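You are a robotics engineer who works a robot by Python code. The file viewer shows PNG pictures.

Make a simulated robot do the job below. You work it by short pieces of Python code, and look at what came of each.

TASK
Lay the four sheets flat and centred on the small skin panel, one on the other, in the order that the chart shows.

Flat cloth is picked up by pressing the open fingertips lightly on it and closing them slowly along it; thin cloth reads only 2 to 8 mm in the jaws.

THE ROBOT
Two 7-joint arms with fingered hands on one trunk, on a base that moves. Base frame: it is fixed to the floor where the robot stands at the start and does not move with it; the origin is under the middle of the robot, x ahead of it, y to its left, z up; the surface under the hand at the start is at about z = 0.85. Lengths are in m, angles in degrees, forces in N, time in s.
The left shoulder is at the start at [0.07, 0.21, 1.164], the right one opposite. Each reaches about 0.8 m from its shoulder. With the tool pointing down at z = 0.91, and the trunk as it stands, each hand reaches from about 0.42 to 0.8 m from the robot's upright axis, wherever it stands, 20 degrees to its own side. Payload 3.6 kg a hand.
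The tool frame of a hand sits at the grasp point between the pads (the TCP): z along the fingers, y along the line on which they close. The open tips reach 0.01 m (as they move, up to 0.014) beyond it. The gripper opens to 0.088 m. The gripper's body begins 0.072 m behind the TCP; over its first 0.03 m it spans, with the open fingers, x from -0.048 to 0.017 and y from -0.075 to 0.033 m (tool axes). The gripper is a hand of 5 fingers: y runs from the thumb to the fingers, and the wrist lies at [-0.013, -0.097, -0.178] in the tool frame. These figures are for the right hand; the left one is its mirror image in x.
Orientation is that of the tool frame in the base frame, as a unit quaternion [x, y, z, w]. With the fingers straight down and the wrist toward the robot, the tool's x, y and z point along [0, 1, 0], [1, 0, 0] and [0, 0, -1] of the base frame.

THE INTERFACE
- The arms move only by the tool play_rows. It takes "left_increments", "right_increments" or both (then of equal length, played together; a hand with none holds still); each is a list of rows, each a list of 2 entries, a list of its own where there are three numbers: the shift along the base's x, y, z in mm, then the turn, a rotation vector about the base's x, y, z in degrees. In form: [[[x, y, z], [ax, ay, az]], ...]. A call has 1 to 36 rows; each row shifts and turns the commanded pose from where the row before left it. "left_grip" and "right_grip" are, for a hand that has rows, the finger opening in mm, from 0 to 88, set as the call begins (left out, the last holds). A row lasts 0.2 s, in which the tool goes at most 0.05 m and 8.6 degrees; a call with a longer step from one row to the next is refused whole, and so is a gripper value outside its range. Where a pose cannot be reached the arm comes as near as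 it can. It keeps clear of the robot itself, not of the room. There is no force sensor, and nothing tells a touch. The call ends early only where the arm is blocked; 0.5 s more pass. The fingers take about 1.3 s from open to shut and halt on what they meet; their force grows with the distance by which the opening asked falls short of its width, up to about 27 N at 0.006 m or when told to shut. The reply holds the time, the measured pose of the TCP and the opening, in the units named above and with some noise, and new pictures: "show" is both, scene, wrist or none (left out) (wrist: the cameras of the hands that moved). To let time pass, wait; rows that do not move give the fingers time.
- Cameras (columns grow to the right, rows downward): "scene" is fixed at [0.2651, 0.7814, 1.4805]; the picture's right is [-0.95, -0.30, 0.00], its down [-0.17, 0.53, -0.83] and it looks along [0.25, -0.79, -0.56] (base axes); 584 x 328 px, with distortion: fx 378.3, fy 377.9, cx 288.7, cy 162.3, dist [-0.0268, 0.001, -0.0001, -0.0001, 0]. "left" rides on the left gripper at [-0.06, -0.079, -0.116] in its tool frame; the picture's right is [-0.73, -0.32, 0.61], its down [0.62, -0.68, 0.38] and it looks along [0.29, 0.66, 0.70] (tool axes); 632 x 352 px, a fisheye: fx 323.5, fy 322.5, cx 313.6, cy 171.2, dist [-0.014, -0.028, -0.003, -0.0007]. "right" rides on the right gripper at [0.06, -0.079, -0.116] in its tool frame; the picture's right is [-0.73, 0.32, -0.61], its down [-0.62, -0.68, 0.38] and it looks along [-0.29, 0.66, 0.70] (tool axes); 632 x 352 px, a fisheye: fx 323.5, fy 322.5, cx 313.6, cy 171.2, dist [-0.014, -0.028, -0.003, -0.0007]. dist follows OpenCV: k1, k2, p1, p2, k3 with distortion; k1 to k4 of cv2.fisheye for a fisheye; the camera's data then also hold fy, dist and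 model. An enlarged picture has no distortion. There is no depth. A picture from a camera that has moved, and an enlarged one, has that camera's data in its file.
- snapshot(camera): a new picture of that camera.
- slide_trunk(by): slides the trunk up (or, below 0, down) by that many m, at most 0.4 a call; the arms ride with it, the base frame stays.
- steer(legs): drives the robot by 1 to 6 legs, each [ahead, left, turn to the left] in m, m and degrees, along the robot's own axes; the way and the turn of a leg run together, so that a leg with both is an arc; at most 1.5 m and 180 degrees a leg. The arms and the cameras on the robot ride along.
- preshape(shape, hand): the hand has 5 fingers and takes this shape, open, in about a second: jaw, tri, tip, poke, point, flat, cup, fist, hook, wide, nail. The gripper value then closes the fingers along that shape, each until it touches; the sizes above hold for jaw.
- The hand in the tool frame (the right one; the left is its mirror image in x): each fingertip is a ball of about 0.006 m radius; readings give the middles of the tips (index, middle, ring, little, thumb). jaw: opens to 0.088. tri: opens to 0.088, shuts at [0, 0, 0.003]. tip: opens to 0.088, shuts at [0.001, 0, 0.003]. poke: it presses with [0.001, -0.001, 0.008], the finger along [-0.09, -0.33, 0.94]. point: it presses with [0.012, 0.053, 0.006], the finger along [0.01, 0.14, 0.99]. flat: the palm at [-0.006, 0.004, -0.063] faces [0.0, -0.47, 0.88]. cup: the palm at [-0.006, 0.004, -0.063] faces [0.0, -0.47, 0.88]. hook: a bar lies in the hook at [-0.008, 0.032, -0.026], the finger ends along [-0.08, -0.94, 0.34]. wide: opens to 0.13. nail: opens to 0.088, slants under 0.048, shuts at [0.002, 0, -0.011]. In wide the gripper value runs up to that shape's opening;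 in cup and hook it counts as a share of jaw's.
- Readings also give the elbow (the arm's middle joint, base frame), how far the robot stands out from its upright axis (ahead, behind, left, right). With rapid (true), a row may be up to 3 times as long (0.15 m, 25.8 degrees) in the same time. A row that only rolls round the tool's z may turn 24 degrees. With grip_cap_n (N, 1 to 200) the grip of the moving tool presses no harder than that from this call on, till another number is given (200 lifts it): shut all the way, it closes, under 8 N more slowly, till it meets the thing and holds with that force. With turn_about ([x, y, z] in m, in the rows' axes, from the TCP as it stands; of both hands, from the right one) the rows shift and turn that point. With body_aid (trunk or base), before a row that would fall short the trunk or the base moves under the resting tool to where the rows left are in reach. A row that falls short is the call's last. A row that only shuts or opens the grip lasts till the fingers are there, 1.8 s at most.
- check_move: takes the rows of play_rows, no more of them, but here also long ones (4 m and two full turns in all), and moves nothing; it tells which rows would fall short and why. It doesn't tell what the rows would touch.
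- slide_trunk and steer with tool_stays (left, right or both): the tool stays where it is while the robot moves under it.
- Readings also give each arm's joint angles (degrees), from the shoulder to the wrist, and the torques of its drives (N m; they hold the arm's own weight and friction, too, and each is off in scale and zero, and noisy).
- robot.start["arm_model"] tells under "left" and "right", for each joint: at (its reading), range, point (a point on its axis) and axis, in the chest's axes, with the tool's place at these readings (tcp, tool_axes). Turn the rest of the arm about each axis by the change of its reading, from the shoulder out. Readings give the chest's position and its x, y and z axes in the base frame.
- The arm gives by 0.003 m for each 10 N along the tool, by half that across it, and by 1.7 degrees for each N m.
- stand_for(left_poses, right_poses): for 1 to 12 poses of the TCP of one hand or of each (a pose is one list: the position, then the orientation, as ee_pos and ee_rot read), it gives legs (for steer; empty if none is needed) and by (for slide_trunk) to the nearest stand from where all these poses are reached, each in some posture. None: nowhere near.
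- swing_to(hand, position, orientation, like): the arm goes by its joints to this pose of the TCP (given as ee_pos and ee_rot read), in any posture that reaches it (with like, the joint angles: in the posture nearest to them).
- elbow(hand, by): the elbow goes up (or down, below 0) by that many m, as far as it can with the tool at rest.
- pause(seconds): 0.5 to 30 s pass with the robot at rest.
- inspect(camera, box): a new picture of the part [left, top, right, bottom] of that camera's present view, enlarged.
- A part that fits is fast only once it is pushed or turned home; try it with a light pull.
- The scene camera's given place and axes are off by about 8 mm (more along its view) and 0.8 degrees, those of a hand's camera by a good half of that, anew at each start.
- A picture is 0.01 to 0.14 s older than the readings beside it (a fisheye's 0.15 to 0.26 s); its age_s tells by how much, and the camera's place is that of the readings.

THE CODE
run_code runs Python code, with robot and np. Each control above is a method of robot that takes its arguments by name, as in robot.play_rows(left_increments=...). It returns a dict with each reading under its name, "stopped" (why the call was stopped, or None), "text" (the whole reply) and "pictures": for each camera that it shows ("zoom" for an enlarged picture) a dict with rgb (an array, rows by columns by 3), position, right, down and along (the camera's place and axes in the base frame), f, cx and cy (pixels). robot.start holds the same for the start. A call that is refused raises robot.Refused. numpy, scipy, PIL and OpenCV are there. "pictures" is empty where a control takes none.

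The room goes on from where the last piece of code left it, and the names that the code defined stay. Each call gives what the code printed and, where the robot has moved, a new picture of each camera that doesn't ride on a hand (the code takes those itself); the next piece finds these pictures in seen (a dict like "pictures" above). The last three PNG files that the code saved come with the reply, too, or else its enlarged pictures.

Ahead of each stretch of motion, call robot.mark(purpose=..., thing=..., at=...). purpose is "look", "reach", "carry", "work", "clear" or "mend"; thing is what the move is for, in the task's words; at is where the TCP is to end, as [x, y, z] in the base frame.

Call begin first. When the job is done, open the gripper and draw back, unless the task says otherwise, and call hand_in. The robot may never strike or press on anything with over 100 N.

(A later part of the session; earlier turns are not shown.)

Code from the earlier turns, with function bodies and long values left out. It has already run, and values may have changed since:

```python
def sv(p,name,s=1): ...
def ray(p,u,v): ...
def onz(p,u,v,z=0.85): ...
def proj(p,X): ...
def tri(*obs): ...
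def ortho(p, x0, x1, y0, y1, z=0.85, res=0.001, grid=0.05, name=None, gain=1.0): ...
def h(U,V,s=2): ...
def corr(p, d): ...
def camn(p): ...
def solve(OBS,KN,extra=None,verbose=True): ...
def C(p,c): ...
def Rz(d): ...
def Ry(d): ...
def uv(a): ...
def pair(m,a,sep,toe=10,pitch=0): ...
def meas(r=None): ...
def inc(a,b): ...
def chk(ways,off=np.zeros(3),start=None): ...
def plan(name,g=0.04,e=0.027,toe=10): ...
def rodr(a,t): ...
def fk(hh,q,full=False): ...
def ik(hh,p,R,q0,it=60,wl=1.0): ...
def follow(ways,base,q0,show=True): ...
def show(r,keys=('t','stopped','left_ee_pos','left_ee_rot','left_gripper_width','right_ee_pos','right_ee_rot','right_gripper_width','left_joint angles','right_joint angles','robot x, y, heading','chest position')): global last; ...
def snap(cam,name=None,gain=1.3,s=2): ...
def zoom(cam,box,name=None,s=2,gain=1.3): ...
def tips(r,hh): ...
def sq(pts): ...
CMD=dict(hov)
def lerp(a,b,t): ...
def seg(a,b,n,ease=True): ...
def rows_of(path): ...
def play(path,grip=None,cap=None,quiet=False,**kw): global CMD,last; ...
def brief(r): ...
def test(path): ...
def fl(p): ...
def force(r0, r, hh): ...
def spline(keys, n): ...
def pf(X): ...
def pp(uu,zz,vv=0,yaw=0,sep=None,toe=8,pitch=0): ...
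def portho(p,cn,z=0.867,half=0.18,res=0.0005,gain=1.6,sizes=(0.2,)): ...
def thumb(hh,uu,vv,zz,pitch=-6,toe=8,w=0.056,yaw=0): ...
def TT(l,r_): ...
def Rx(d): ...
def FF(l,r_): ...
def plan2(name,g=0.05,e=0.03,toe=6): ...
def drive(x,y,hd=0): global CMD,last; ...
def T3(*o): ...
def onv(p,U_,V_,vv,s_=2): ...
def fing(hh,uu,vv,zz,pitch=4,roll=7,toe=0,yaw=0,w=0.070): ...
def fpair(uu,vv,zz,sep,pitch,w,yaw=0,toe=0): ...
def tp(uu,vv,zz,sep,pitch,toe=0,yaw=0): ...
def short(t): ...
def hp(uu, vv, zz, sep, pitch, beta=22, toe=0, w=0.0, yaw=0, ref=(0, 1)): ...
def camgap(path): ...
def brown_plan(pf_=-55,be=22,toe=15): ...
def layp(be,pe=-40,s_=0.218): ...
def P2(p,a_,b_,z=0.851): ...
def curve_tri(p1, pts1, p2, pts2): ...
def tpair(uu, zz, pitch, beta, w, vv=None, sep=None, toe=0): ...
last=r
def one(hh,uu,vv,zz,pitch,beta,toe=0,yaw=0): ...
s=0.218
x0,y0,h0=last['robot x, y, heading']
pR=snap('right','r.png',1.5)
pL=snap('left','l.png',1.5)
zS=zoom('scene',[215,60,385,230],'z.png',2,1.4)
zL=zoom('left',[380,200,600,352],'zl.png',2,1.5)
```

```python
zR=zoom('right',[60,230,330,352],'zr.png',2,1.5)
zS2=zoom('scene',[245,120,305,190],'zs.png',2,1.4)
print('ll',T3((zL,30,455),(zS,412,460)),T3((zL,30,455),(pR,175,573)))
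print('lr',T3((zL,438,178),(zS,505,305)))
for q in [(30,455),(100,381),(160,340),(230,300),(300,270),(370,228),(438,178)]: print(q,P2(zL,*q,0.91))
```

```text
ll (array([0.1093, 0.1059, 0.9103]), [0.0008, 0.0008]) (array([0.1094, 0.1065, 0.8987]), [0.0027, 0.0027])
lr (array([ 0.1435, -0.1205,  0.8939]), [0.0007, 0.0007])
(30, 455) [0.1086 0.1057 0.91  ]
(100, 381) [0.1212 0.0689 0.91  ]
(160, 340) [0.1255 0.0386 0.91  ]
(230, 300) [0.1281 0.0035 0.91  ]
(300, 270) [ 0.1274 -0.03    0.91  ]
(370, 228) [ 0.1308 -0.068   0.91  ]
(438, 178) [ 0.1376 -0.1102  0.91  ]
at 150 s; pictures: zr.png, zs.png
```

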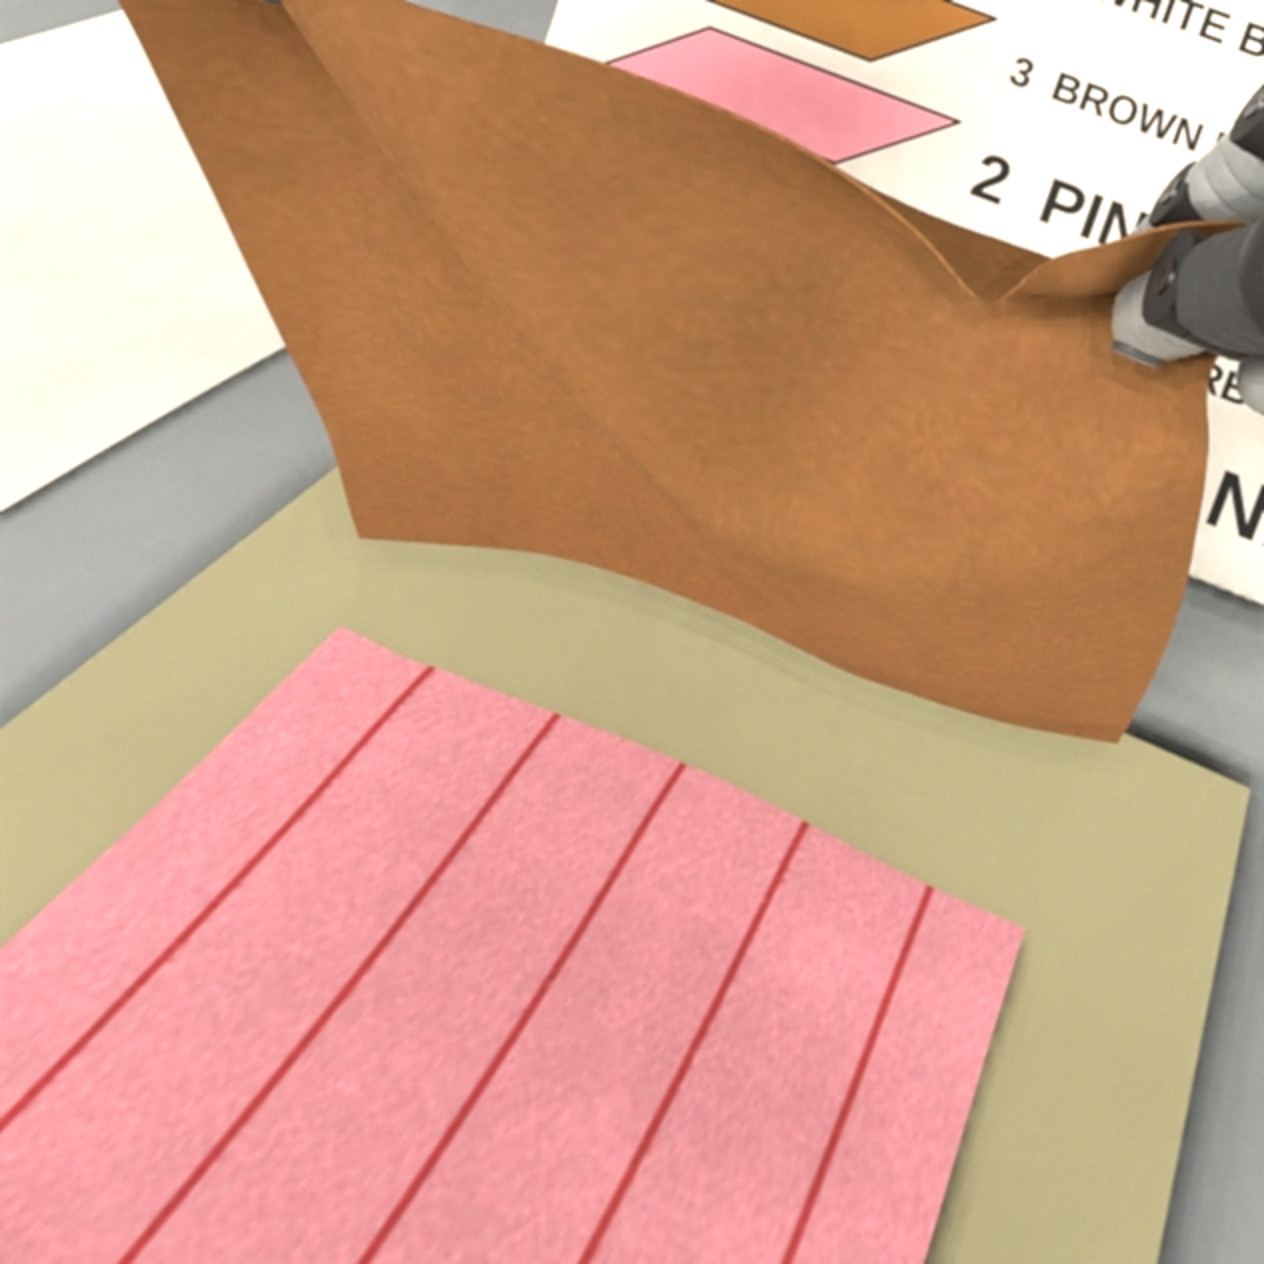

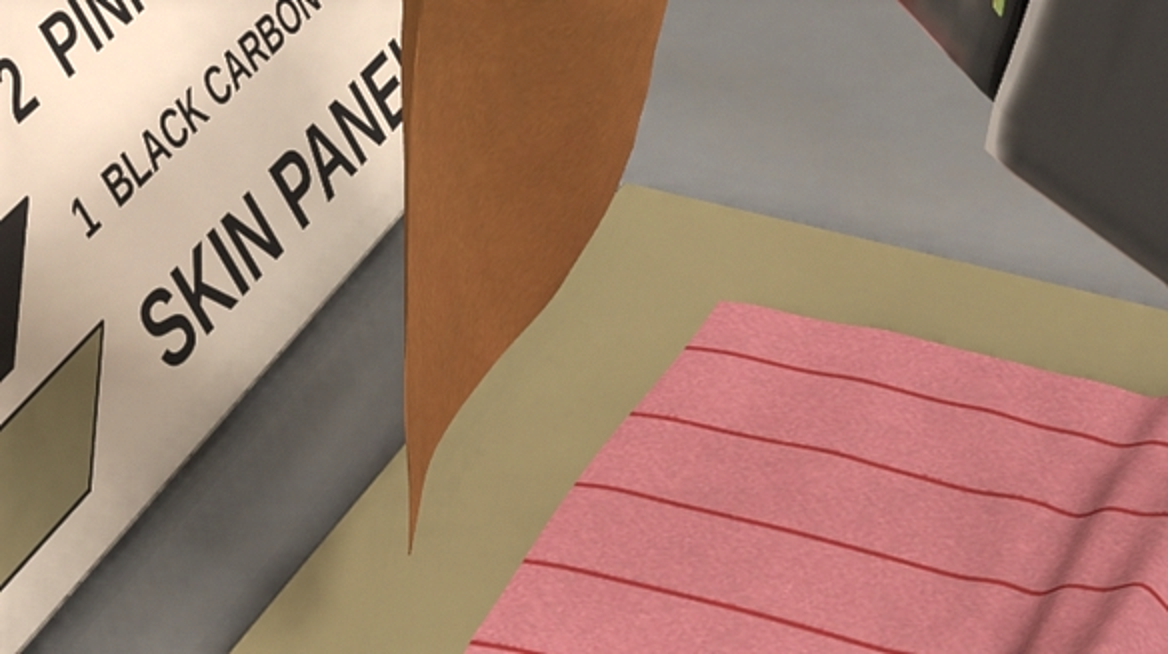

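```python
print('ll',T3((zL,30,455),(zR,359,538),(zS2,410,555)),T3((zL,30,455),(zR,359,538)),T3((zL,30,455),(zS2,410,555)))
print('lr',T3((zL,438,178),(zR,1119,743),(zS2,634,148)),T3((zL,438,178),(zR,1119,743)),T3((zR,1119,743),(zS2,634,148)))
print('pink fl',T3((zL,37,519),(zR,340,627)),P2(zL,37,519,0.867),P2(zR,340,627,0.867),'fr',T3((zL,478,300),(zR,1025,928),(zS2,720,302)),P2(zR,1025,928,0.867))
print('panel fr',P2(zR,1249,787,0.8652),P2(zL,461,155,0.8652),P2(zS2,627,184,0.8652))
for q in [(359,538),(480,546),(600,568),(720,610),(850,674),(1000,723),(1119,743)]: print(q,P2(zR,*q,0.911))
```

```text
ll (array([0.1081, 0.1043, 0.9095]), [0.0015, 0.0013, 0.0006]) (array([0.1096, 0.1061, 0.9049]), [0.0007, 0.0007]) (array([0.1076, 0.1054, 0.9114]), [0.0006, 0.0006])
lr (array([ 0.1373, -0.1122,  0.9101]), [0.0019, 0.0009, 0.0012]) (array([ 0.1397, -0.1135,  0.9047]), [0.0001, 0.0001]) (array([ 0.1369, -0.113 ,  0.9108]), [0.0001, 0.0001])
pink fl (array([0.1019, 0.1151, 0.8617]), [0.0008, 0.0008]) [0.1014 0.1146 0.867 ] [0.0996 0.1118 0.867 ] fr (array([ 0.1039, -0.1062,  0.8647]), [0.0017, 0.0011, 0.0009]) [ 0.1027 -0.107   0.867 ]
panel fr [ 0.1602 -0.1617  0.8652] [ 0.1615 -0.1587  0.8652] [ 0.1594 -0.1607  0.8652]
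(359, 538) [0.1069 0.102  0.911 ]
(480, 546) [0.1168 0.0744 0.911 ]
(600, 568) [0.1239 0.0427 0.911 ]
(720, 610) [0.1265 0.0065 0.911 ]
(850, 674) [ 0.1252 -0.0354  0.911 ]
(1000, 723) [ 0.1292 -0.0795  0.911 ]
(1119, 743) [ 0.1369 -0.113   0.911 ]
at 150 s; pictures: none, as the robot has not moved
```

```python
SB=0.163
ks=[CMD,hp(0.127,0.0,1.066,SB,-15,30),hp(0.110,0.0,1.050,SB,-16,30),hp(0.078,0.0,1.036,SB,-19,30)]
path=spline(ks,12)
t=test(path); print(t,camgap(path))
if 'every row' in t:
    robot.mark(purpose='carry',thing='brown release cloth',at=fl(ks[-1]['right'][0]))
    r=play(path)
    zR=zoom('right',[60,230,330,352],'zr.png',2,1.5); zL=zoom('left',[380,200,600,352],'zl.png',2,1.5); zS=zoom('scene',[235,120,335,210],'zs.png',2,1.4)
```

```text
every row is in reach
 0.166
t 152.9 stopped None
  left [0.5238, 0.0786, 1.0362] err [ 1.9  0.5 -1.4] [-0.1  0.2  0.3] w 0.0 tipz [1.0357 1.0281 1.0254 1.0277 1.0324] tq [20.86, 0.22, 8.48, -1.82, -0.3, 0.18, -0.09]
  right [0.5101, -0.0836, 1.0371] err [ 1.4  2.7 -0.5] [ 0. -0.  0.] w 0.0 tipz [1.0363 1.0292 1.0254 1.0278 1.0337] tq [8.13, 5.67, 3.98, 3.67, 0.05, -1.0, -0.02]
at 153 s; pictures: scene, zr.png, zl.png, zs.png
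```

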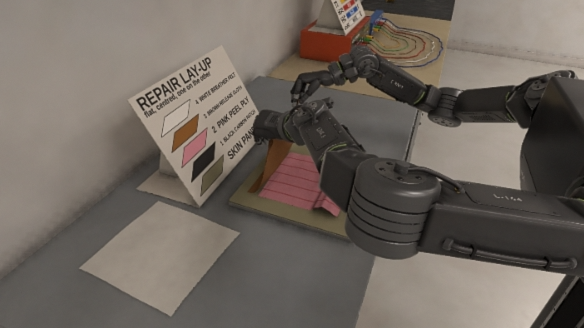

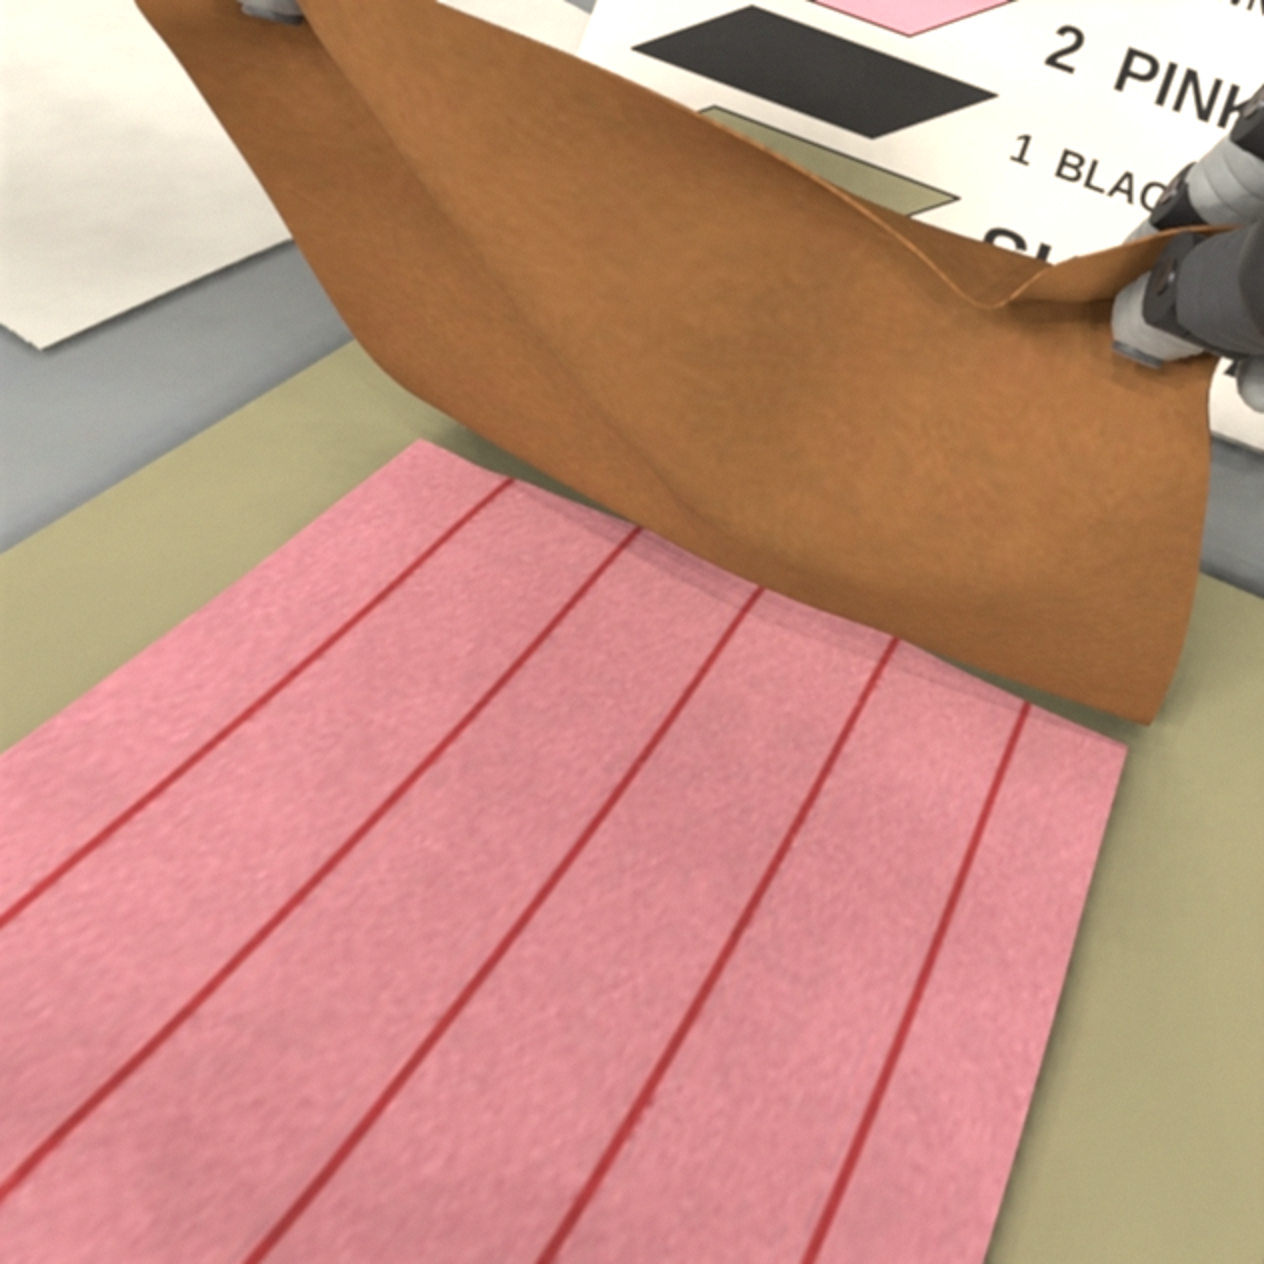

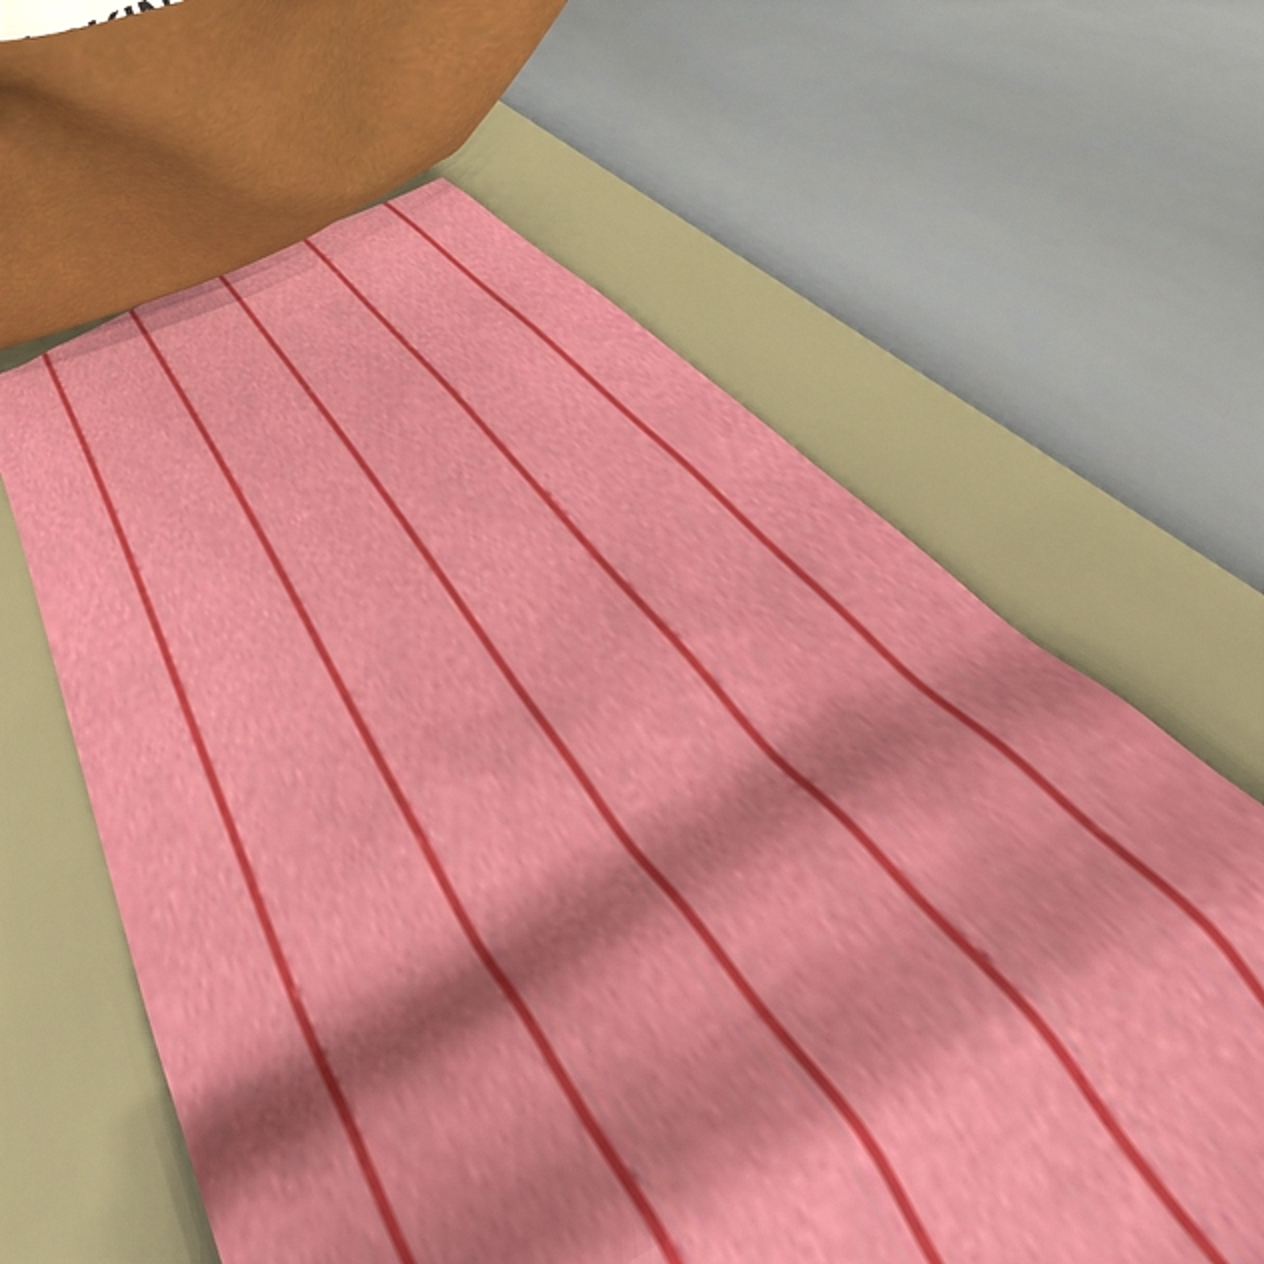

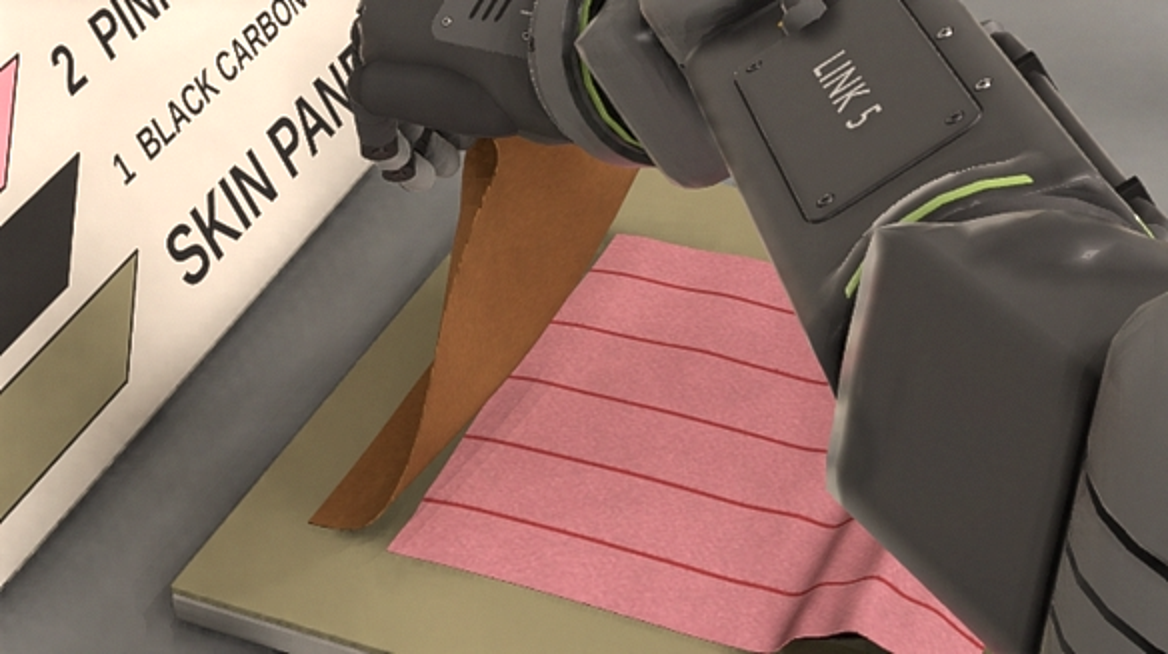

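```python
print('ll',P2(zS,308,522,0.866),P2(zS,308,522,0.869))
print('lr',T3((zL,457,153),(zR,1150,723)),P2(zR,1150,723,0.866),P2(zL,457,153,0.866))
print('pink fl',P2(zS,388,548,0.867),P2(zR,420,438,0.867),'fr',P2(zR,1127,745,0.867),P2(zL,442,178,0.867),P2(zS,617,234,0.867))
print([onv(zS,a,b,0.104) for a,b in [(308,522),(350,530),(385,512),(410,460),(432,370),(460,260)]])
print([P2(zS,a,b,0.866) for a,b in [(308,522),(350,472),(390,420),(430,368)]])
```

```text
ll [0.1331 0.1096 0.866 ] [0.1313 0.1128 0.869 ]
lr (array([ 0.103 , -0.109 ,  0.8798]), [0.0011, 0.0011]) [ 0.1092 -0.1099  0.866 ] [ 0.1115 -0.1201  0.866 ]
pink fl [0.1005 0.112  0.867 ] [0.098 0.113 0.867] fr [ 0.1011 -0.1057  0.867 ] [ 0.1039 -0.1039  0.867 ] [ 0.1032 -0.105   0.867 ]
[array([0.1362, 0.104 , 0.8608]), array([0.1195, 0.104 , 0.8627]), array([0.1054, 0.104 , 0.8755]), array([0.0952, 0.104 , 0.9018]), array([0.0862, 0.104 , 0.9426]), array([0.0755, 0.104 , 0.9896])]
[array([0.1331, 0.1096, 0.866 ]), array([0.1324, 0.0782, 0.866 ]), array([0.1329, 0.0444, 0.866 ]), array([0.1335, 0.0089, 0.866 ])]
at 153 s; pictures: none, as the robot has not moved
```

```python
ks=[CMD,hp(0.054,-0.001,1.037,SB,-21,30)]
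path=spline(ks,6)
t=test(path); print(t,camgap(path))
if 'every row' in t:
    r=play(path)
    zR=zoom('right',[60,230,330,352],'zr.png',2,1.5); zS=zoom('scene',[235,120,335,210],'zs.png',2,1.4)
```

```text
every row is in reach
 0.177
t 154.6 stopped None
  left [0.4993, 0.0812, 1.0365] err [ 1.5  2.1 -2.1] [-0.2  0.2 -0.1] w 0.0 tipz [1.0361 1.0285 1.0257 1.0281 1.0325] tq [19.36, 0.26, 8.73, -1.27, -0.39, 0.17, -0.06]
  right [0.484, -0.0842, 1.0388] err [-0.6  1.2  0.2] [-0.4  0.2 -0.1] w 0.0 tipz [1.0381 1.0311 1.0273 1.0299 1.0353] tq [7.8, 6.38, 3.91, 2.77, 0.0, -0.91, -0.01]
at 155 s; pictures: scene, zr.png, zs.png
```

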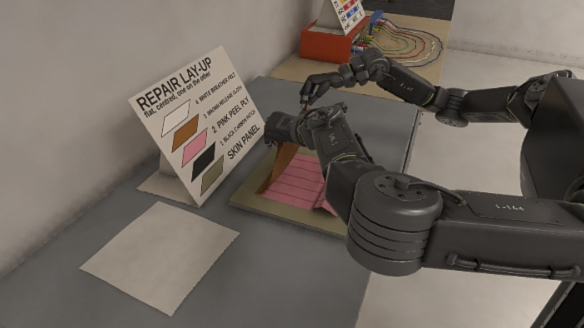

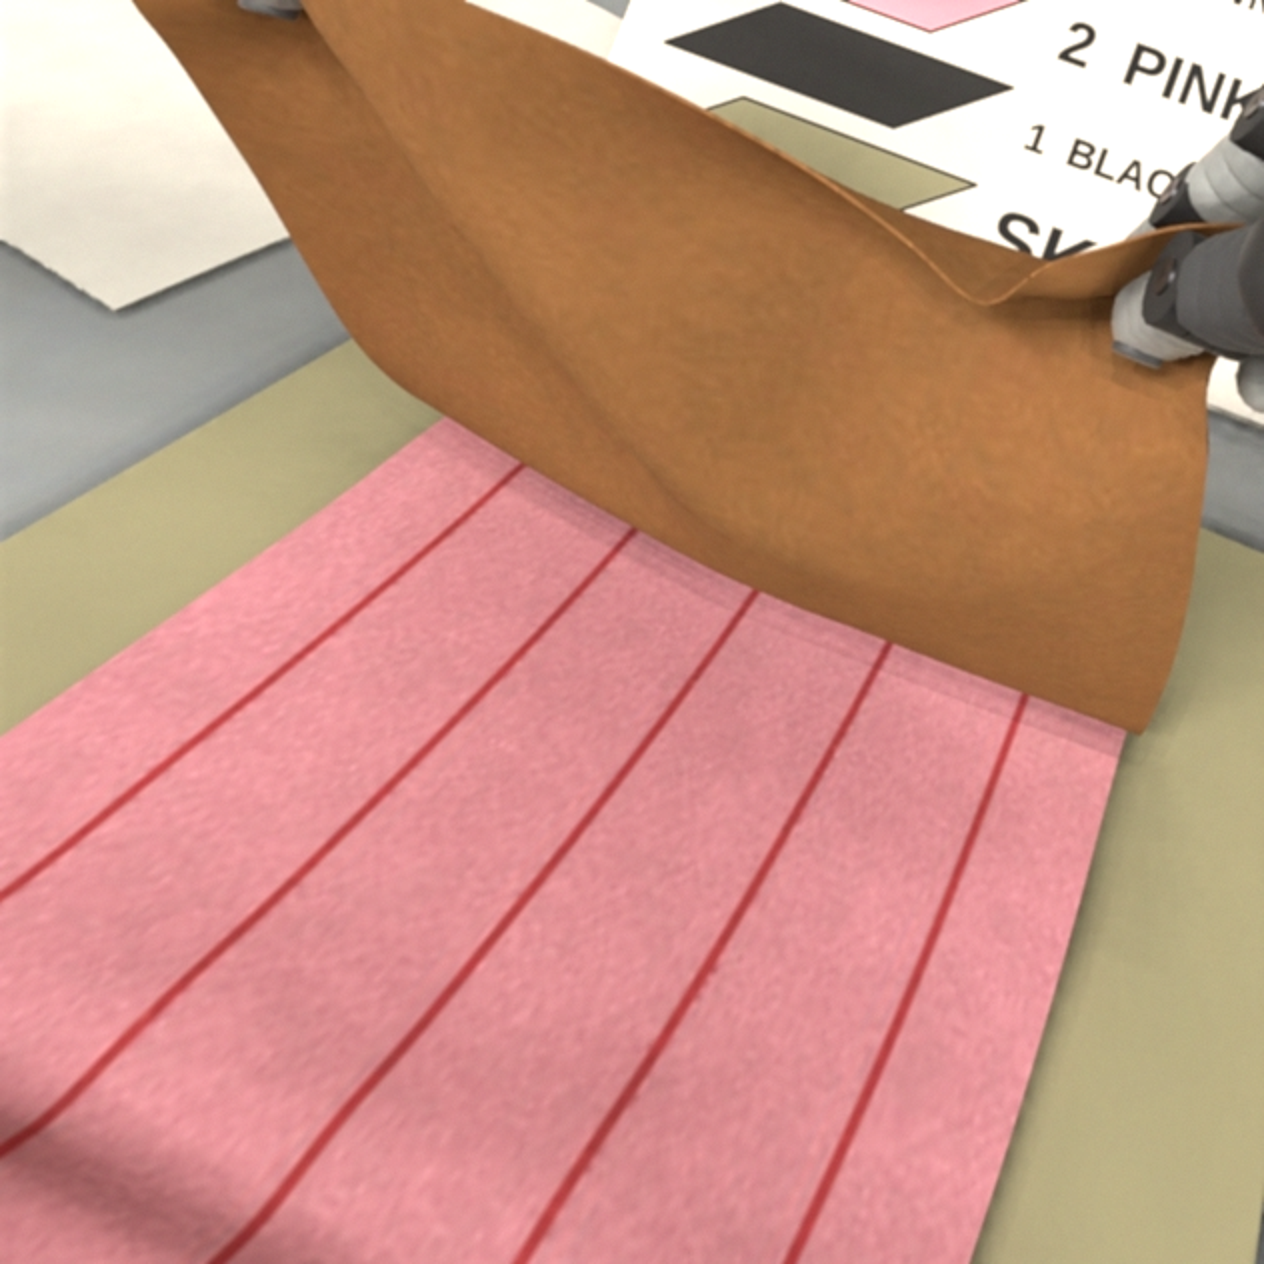

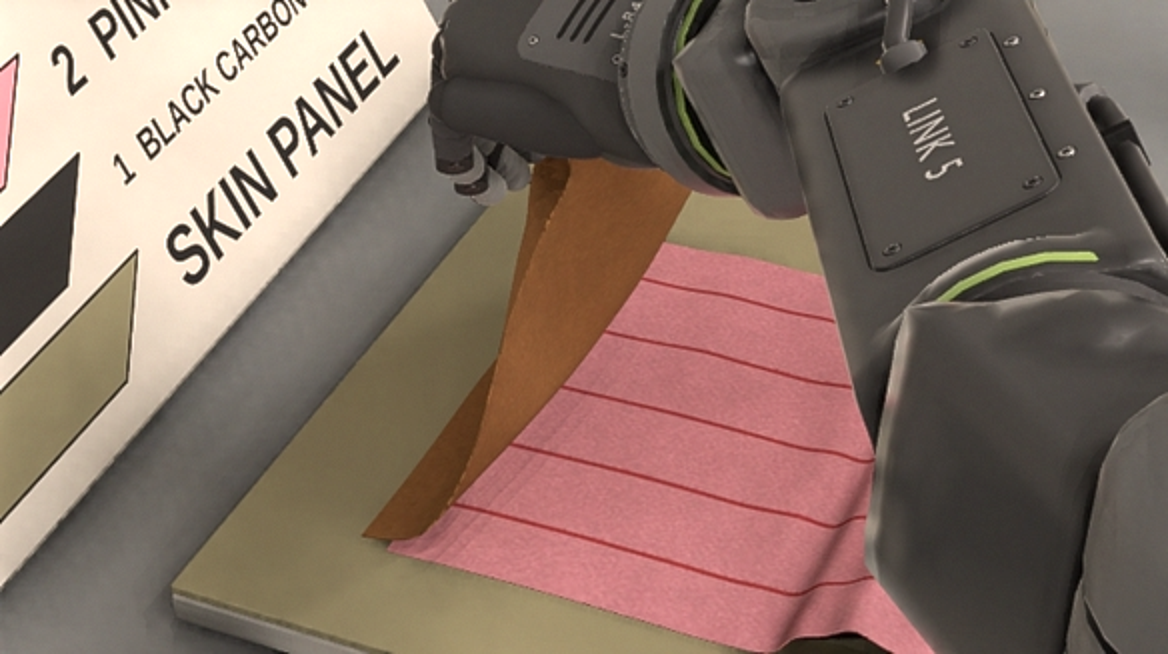

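```python
print([P2(zS,a,b,0.868) for a,b in [(362,535),(400,488),(450,421),(497,358)]])
print('right side',P2(zR,1142,733,0.876),P2(zR,1124,732,0.868))
```

```text
[array([0.1114, 0.1104, 0.868 ]), array([0.1108, 0.0814, 0.868 ]), array([0.1113, 0.0383, 0.868 ]), array([ 0.1118, -0.0049,  0.868 ])]
right side [ 0.083  -0.1105  0.876 ] [ 0.0859 -0.1064  0.868 ]
at 155 s; pictures: none, as the robot has not moved
```

```python
ks=[CMD,hp(0.024,-0.001,1.0,SB,-27,30),hp(-0.015,-0.001,0.96,SB,-35,30),hp(-0.046,-0.001,0.926,SB,-43,29),hp(-0.066,-0.001,0.906,SB,-48,28)]
path=spline(ks,16)
t=test(path); print(t,camgap(path))
if 'every row' in t:
    robot.mark(purpose='carry',thing='brown release cloth',at=fl(ks[-1]['right'][0]))
    r=play(path)
    pR=snap('right','r.png',1.5); pL=snap('left','l.png',1.5); zS=zoom('scene',[245,135,375,225],'zs.png',2,1.4)
```

```text
every row is in reach
 0.168
t 159.0 stopped None
  left [0.3792, 0.0907, 0.9065] err [ 1.7  2.1 -0.7] [-0.1  0.3  0.3] w 0.0 tipz [0.9076 0.8999 0.8988 0.9017 0.9014] tq [15.57, -0.35, 7.59, 3.07, -0.65, -0.1, -0.06]
  right [0.3636, -0.0748, 0.9076] err [-0.7  0.9  0.4] [-0.   0.1  0.1] w 0.0 tipz [0.9095 0.9033 0.8988 0.9019 0.9036] tq [3.2, 6.4, 2.44, 5.74, -0.02, -1.02, 0.01]
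at 159 s; pictures: scene, r.png, l.png, zs.png
```

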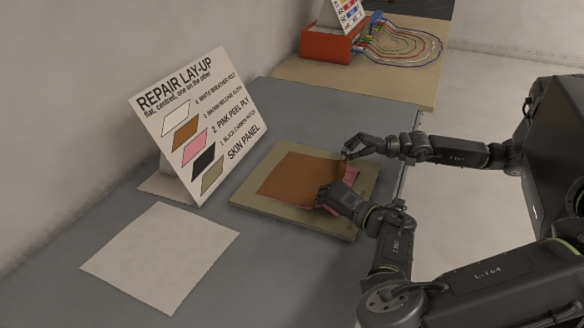

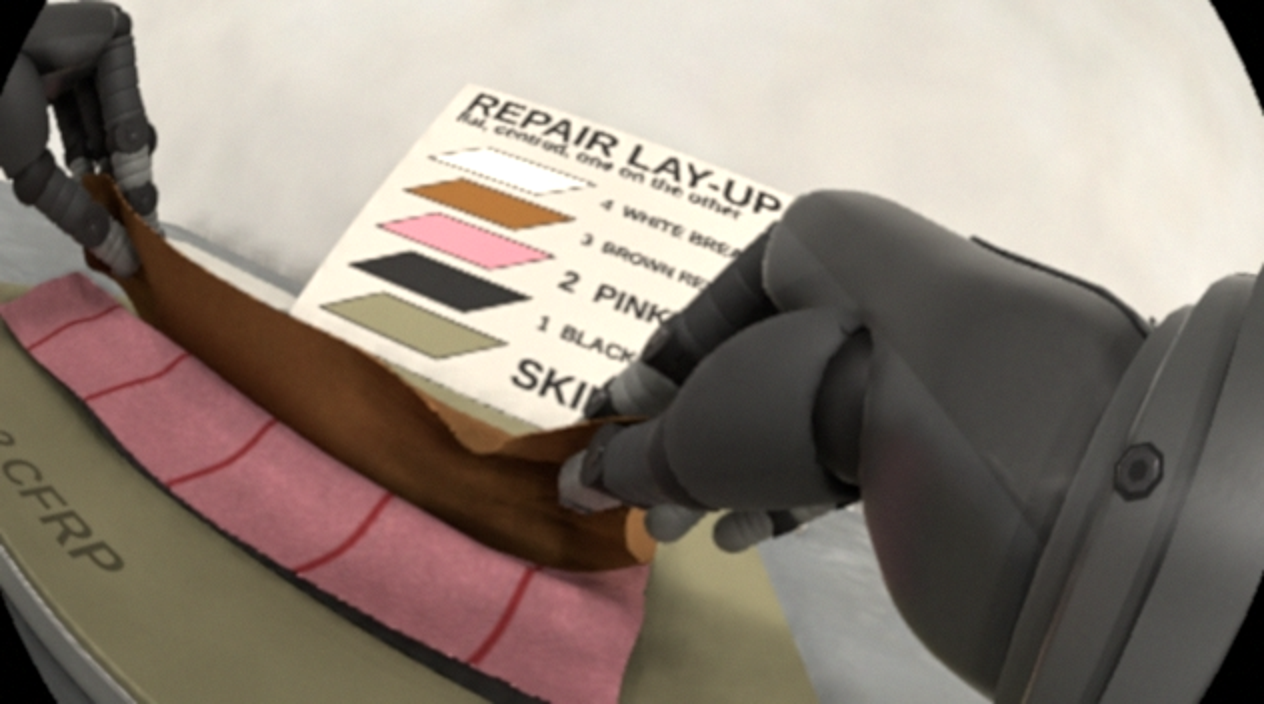

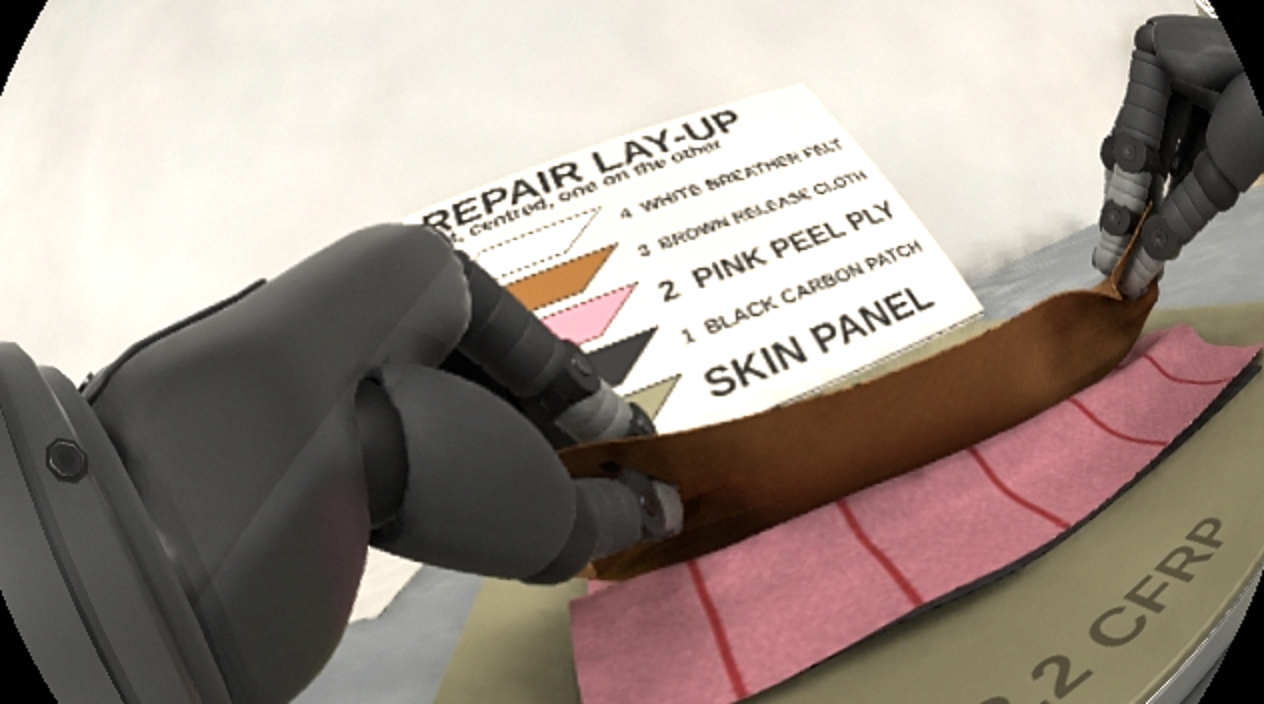

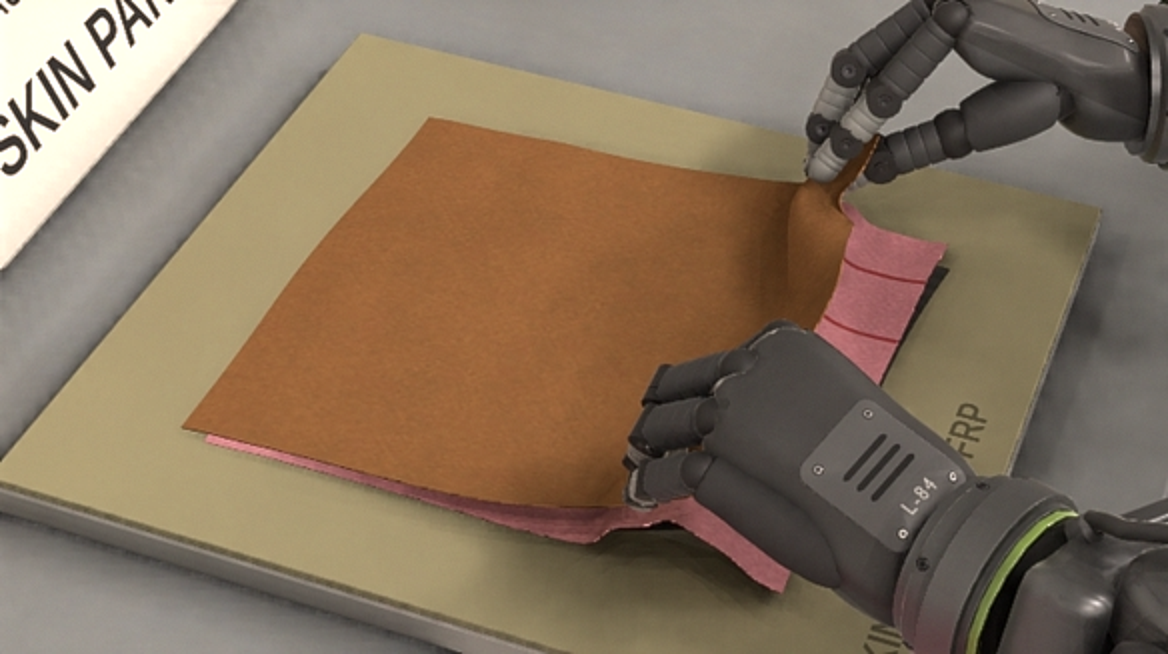

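```python
print(P2(zS,182,428,0.869),P2(zS,430,117,0.869))
k1=hp(-0.068,-0.001,0.909,SB,-48,28); k2=hp(-0.105,-0.001,0.912,SB,-48,28); k3=hp(-0.145,-0.001,0.925,SB,-42,28)
path=seg(CMD,k1,4)+spline([k1,k2,k3],9)
print(test(path),camgap(path))
for w in [k1,k2,k3]: print([pf(w[hh][0]+w[hh][1].apply([0,-0.021,0.002])) for hh in w])
```

```text
[0.1095 0.1122 0.869 ] [ 0.106  -0.1068  0.869 ]
every row is in reach
 0.168
[array([-0.0821,  0.0805,  0.8934]), array([-0.0821, -0.0825,  0.8934])]
[array([-0.1191,  0.0805,  0.8964]), array([-0.1191, -0.0825,  0.8964])]
[array([-0.1606,  0.0805,  0.9109]), array([-0.1606, -0.0825,  0.9109])]
at 159 s; pictures: scene
```

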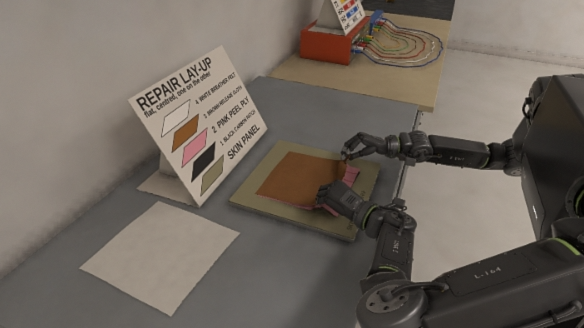

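```python
robot.mark(purpose='clear',thing='brown release cloth',at=fl(k3['right'][0]))
r=play(path,grip=36)
pR=snap('right','r.png',1.5); pL=snap('left','l.png',1.5); zS=zoom('scene',[245,135,375,225],'zs.png',2,1.4)
```

```text
t 163.6 stopped None
  left [0.2986, 0.097, 0.9253] err [-0.3  2.1 -1. ] [-0.1  0.1  0. ] w 0.0352 tipz [0.9413 0.9364 0.9331 0.9369 0.9069] tq [12.53, 0.72, 6.16, 4.76, -0.84, 0.03, -0.03]
  right [0.2871, -0.0692, 0.9252] err [ 1.4  0.2 -1.1] [-0.2 -0.1  0. ] w 0.0366 tipz [0.941  0.9364 0.9332 0.937  0.9075] tq [0.69, 5.9, 2.24, 5.36, 0.04, -1.12, 0.02]
at 164 s; pictures: scene, r.png, l.png, zs.png
```

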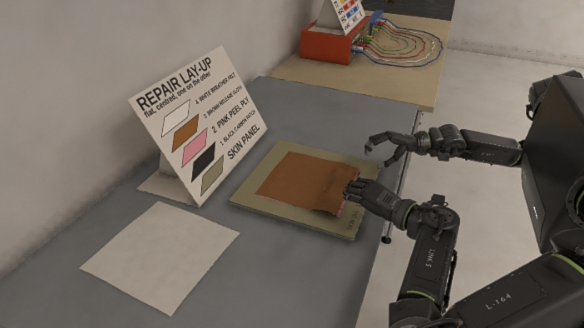

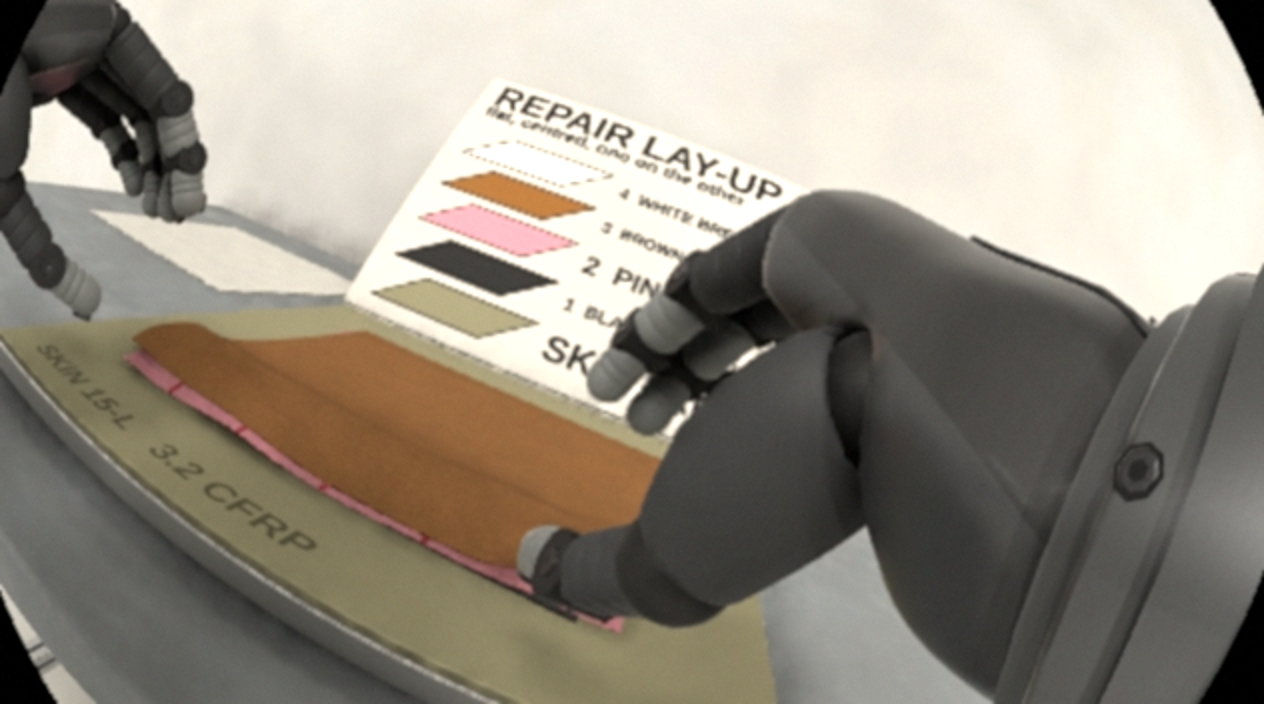

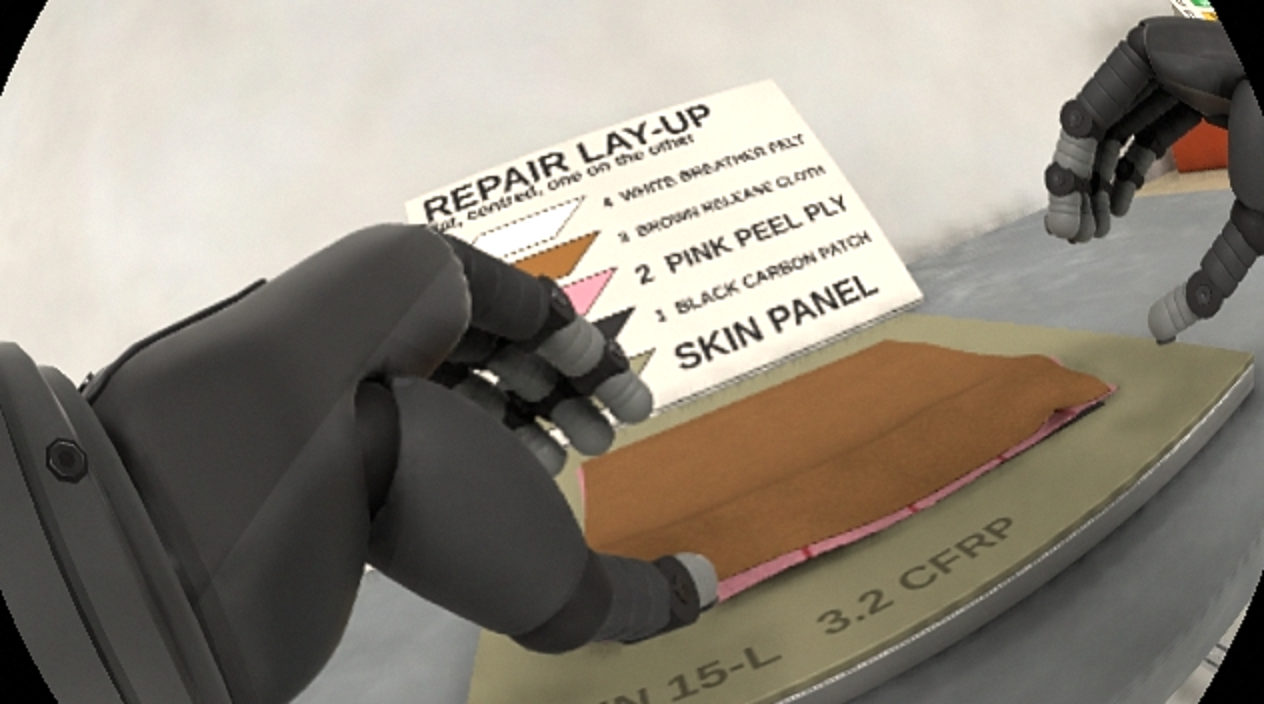

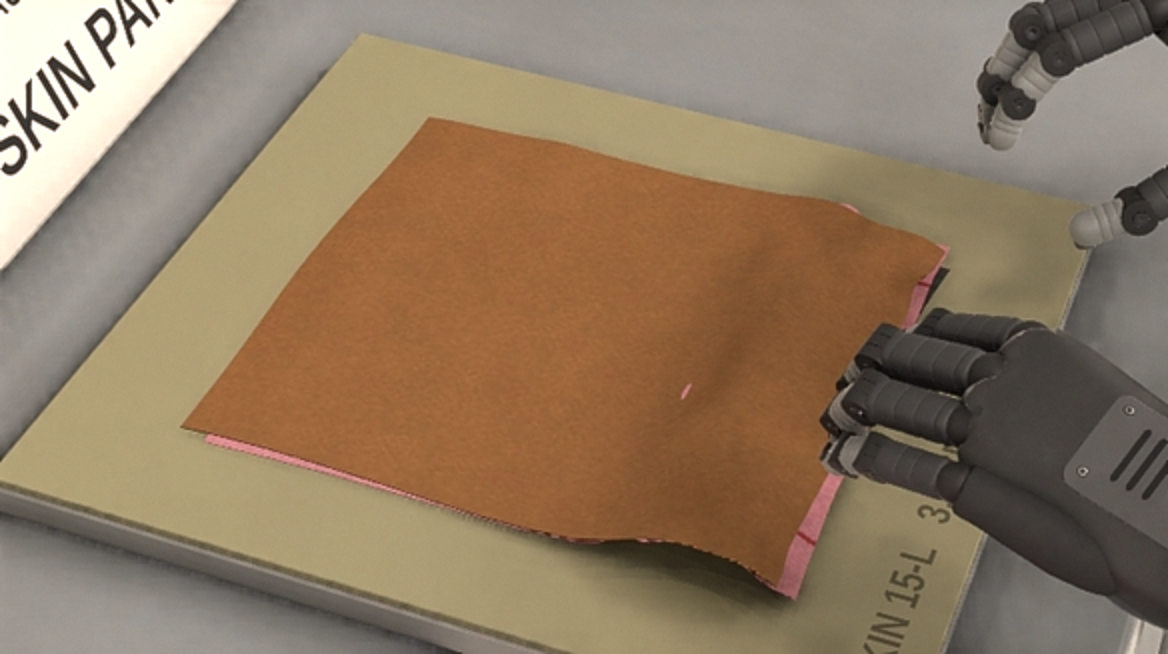

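```python
z1=zoom('scene',[300,190,350,222],'z1.png',2,1.7)
z2=zoom('right',[40,140,200,240],'z2.png',1,1.6)
z3=zoom('left',[440,150,600,260],'z3.png',1,1.6)
print(P2(zS,778,585,0.870),P2(zS,795,598,0.868),P2(zS,941,248,0.872))
print([onv(zS,a,b,0.110) for a,b in [(500,520),(580,541),(620,540),(660,540),(700,547),(740,563),(778,585)]])
```

```text
[-0.1043  0.1063  0.87  ] [-0.1107  0.1079  0.868 ] [-0.1088 -0.0984  0.872 ]
[array([-0.0085,  0.11  ,  0.8669]), array([-0.0371,  0.11  ,  0.8678]), array([-0.0508,  0.11  ,  0.8732]), array([-0.0644,  0.11  ,  0.8781]), array([-0.078,  0.11 ,  0.88 ]), array([-0.0917,  0.11  ,  0.8781]), array([-0.105 ,  0.11  ,  0.8734])]
at 164 s; pictures: z1.png, z2.png, z3.png
```

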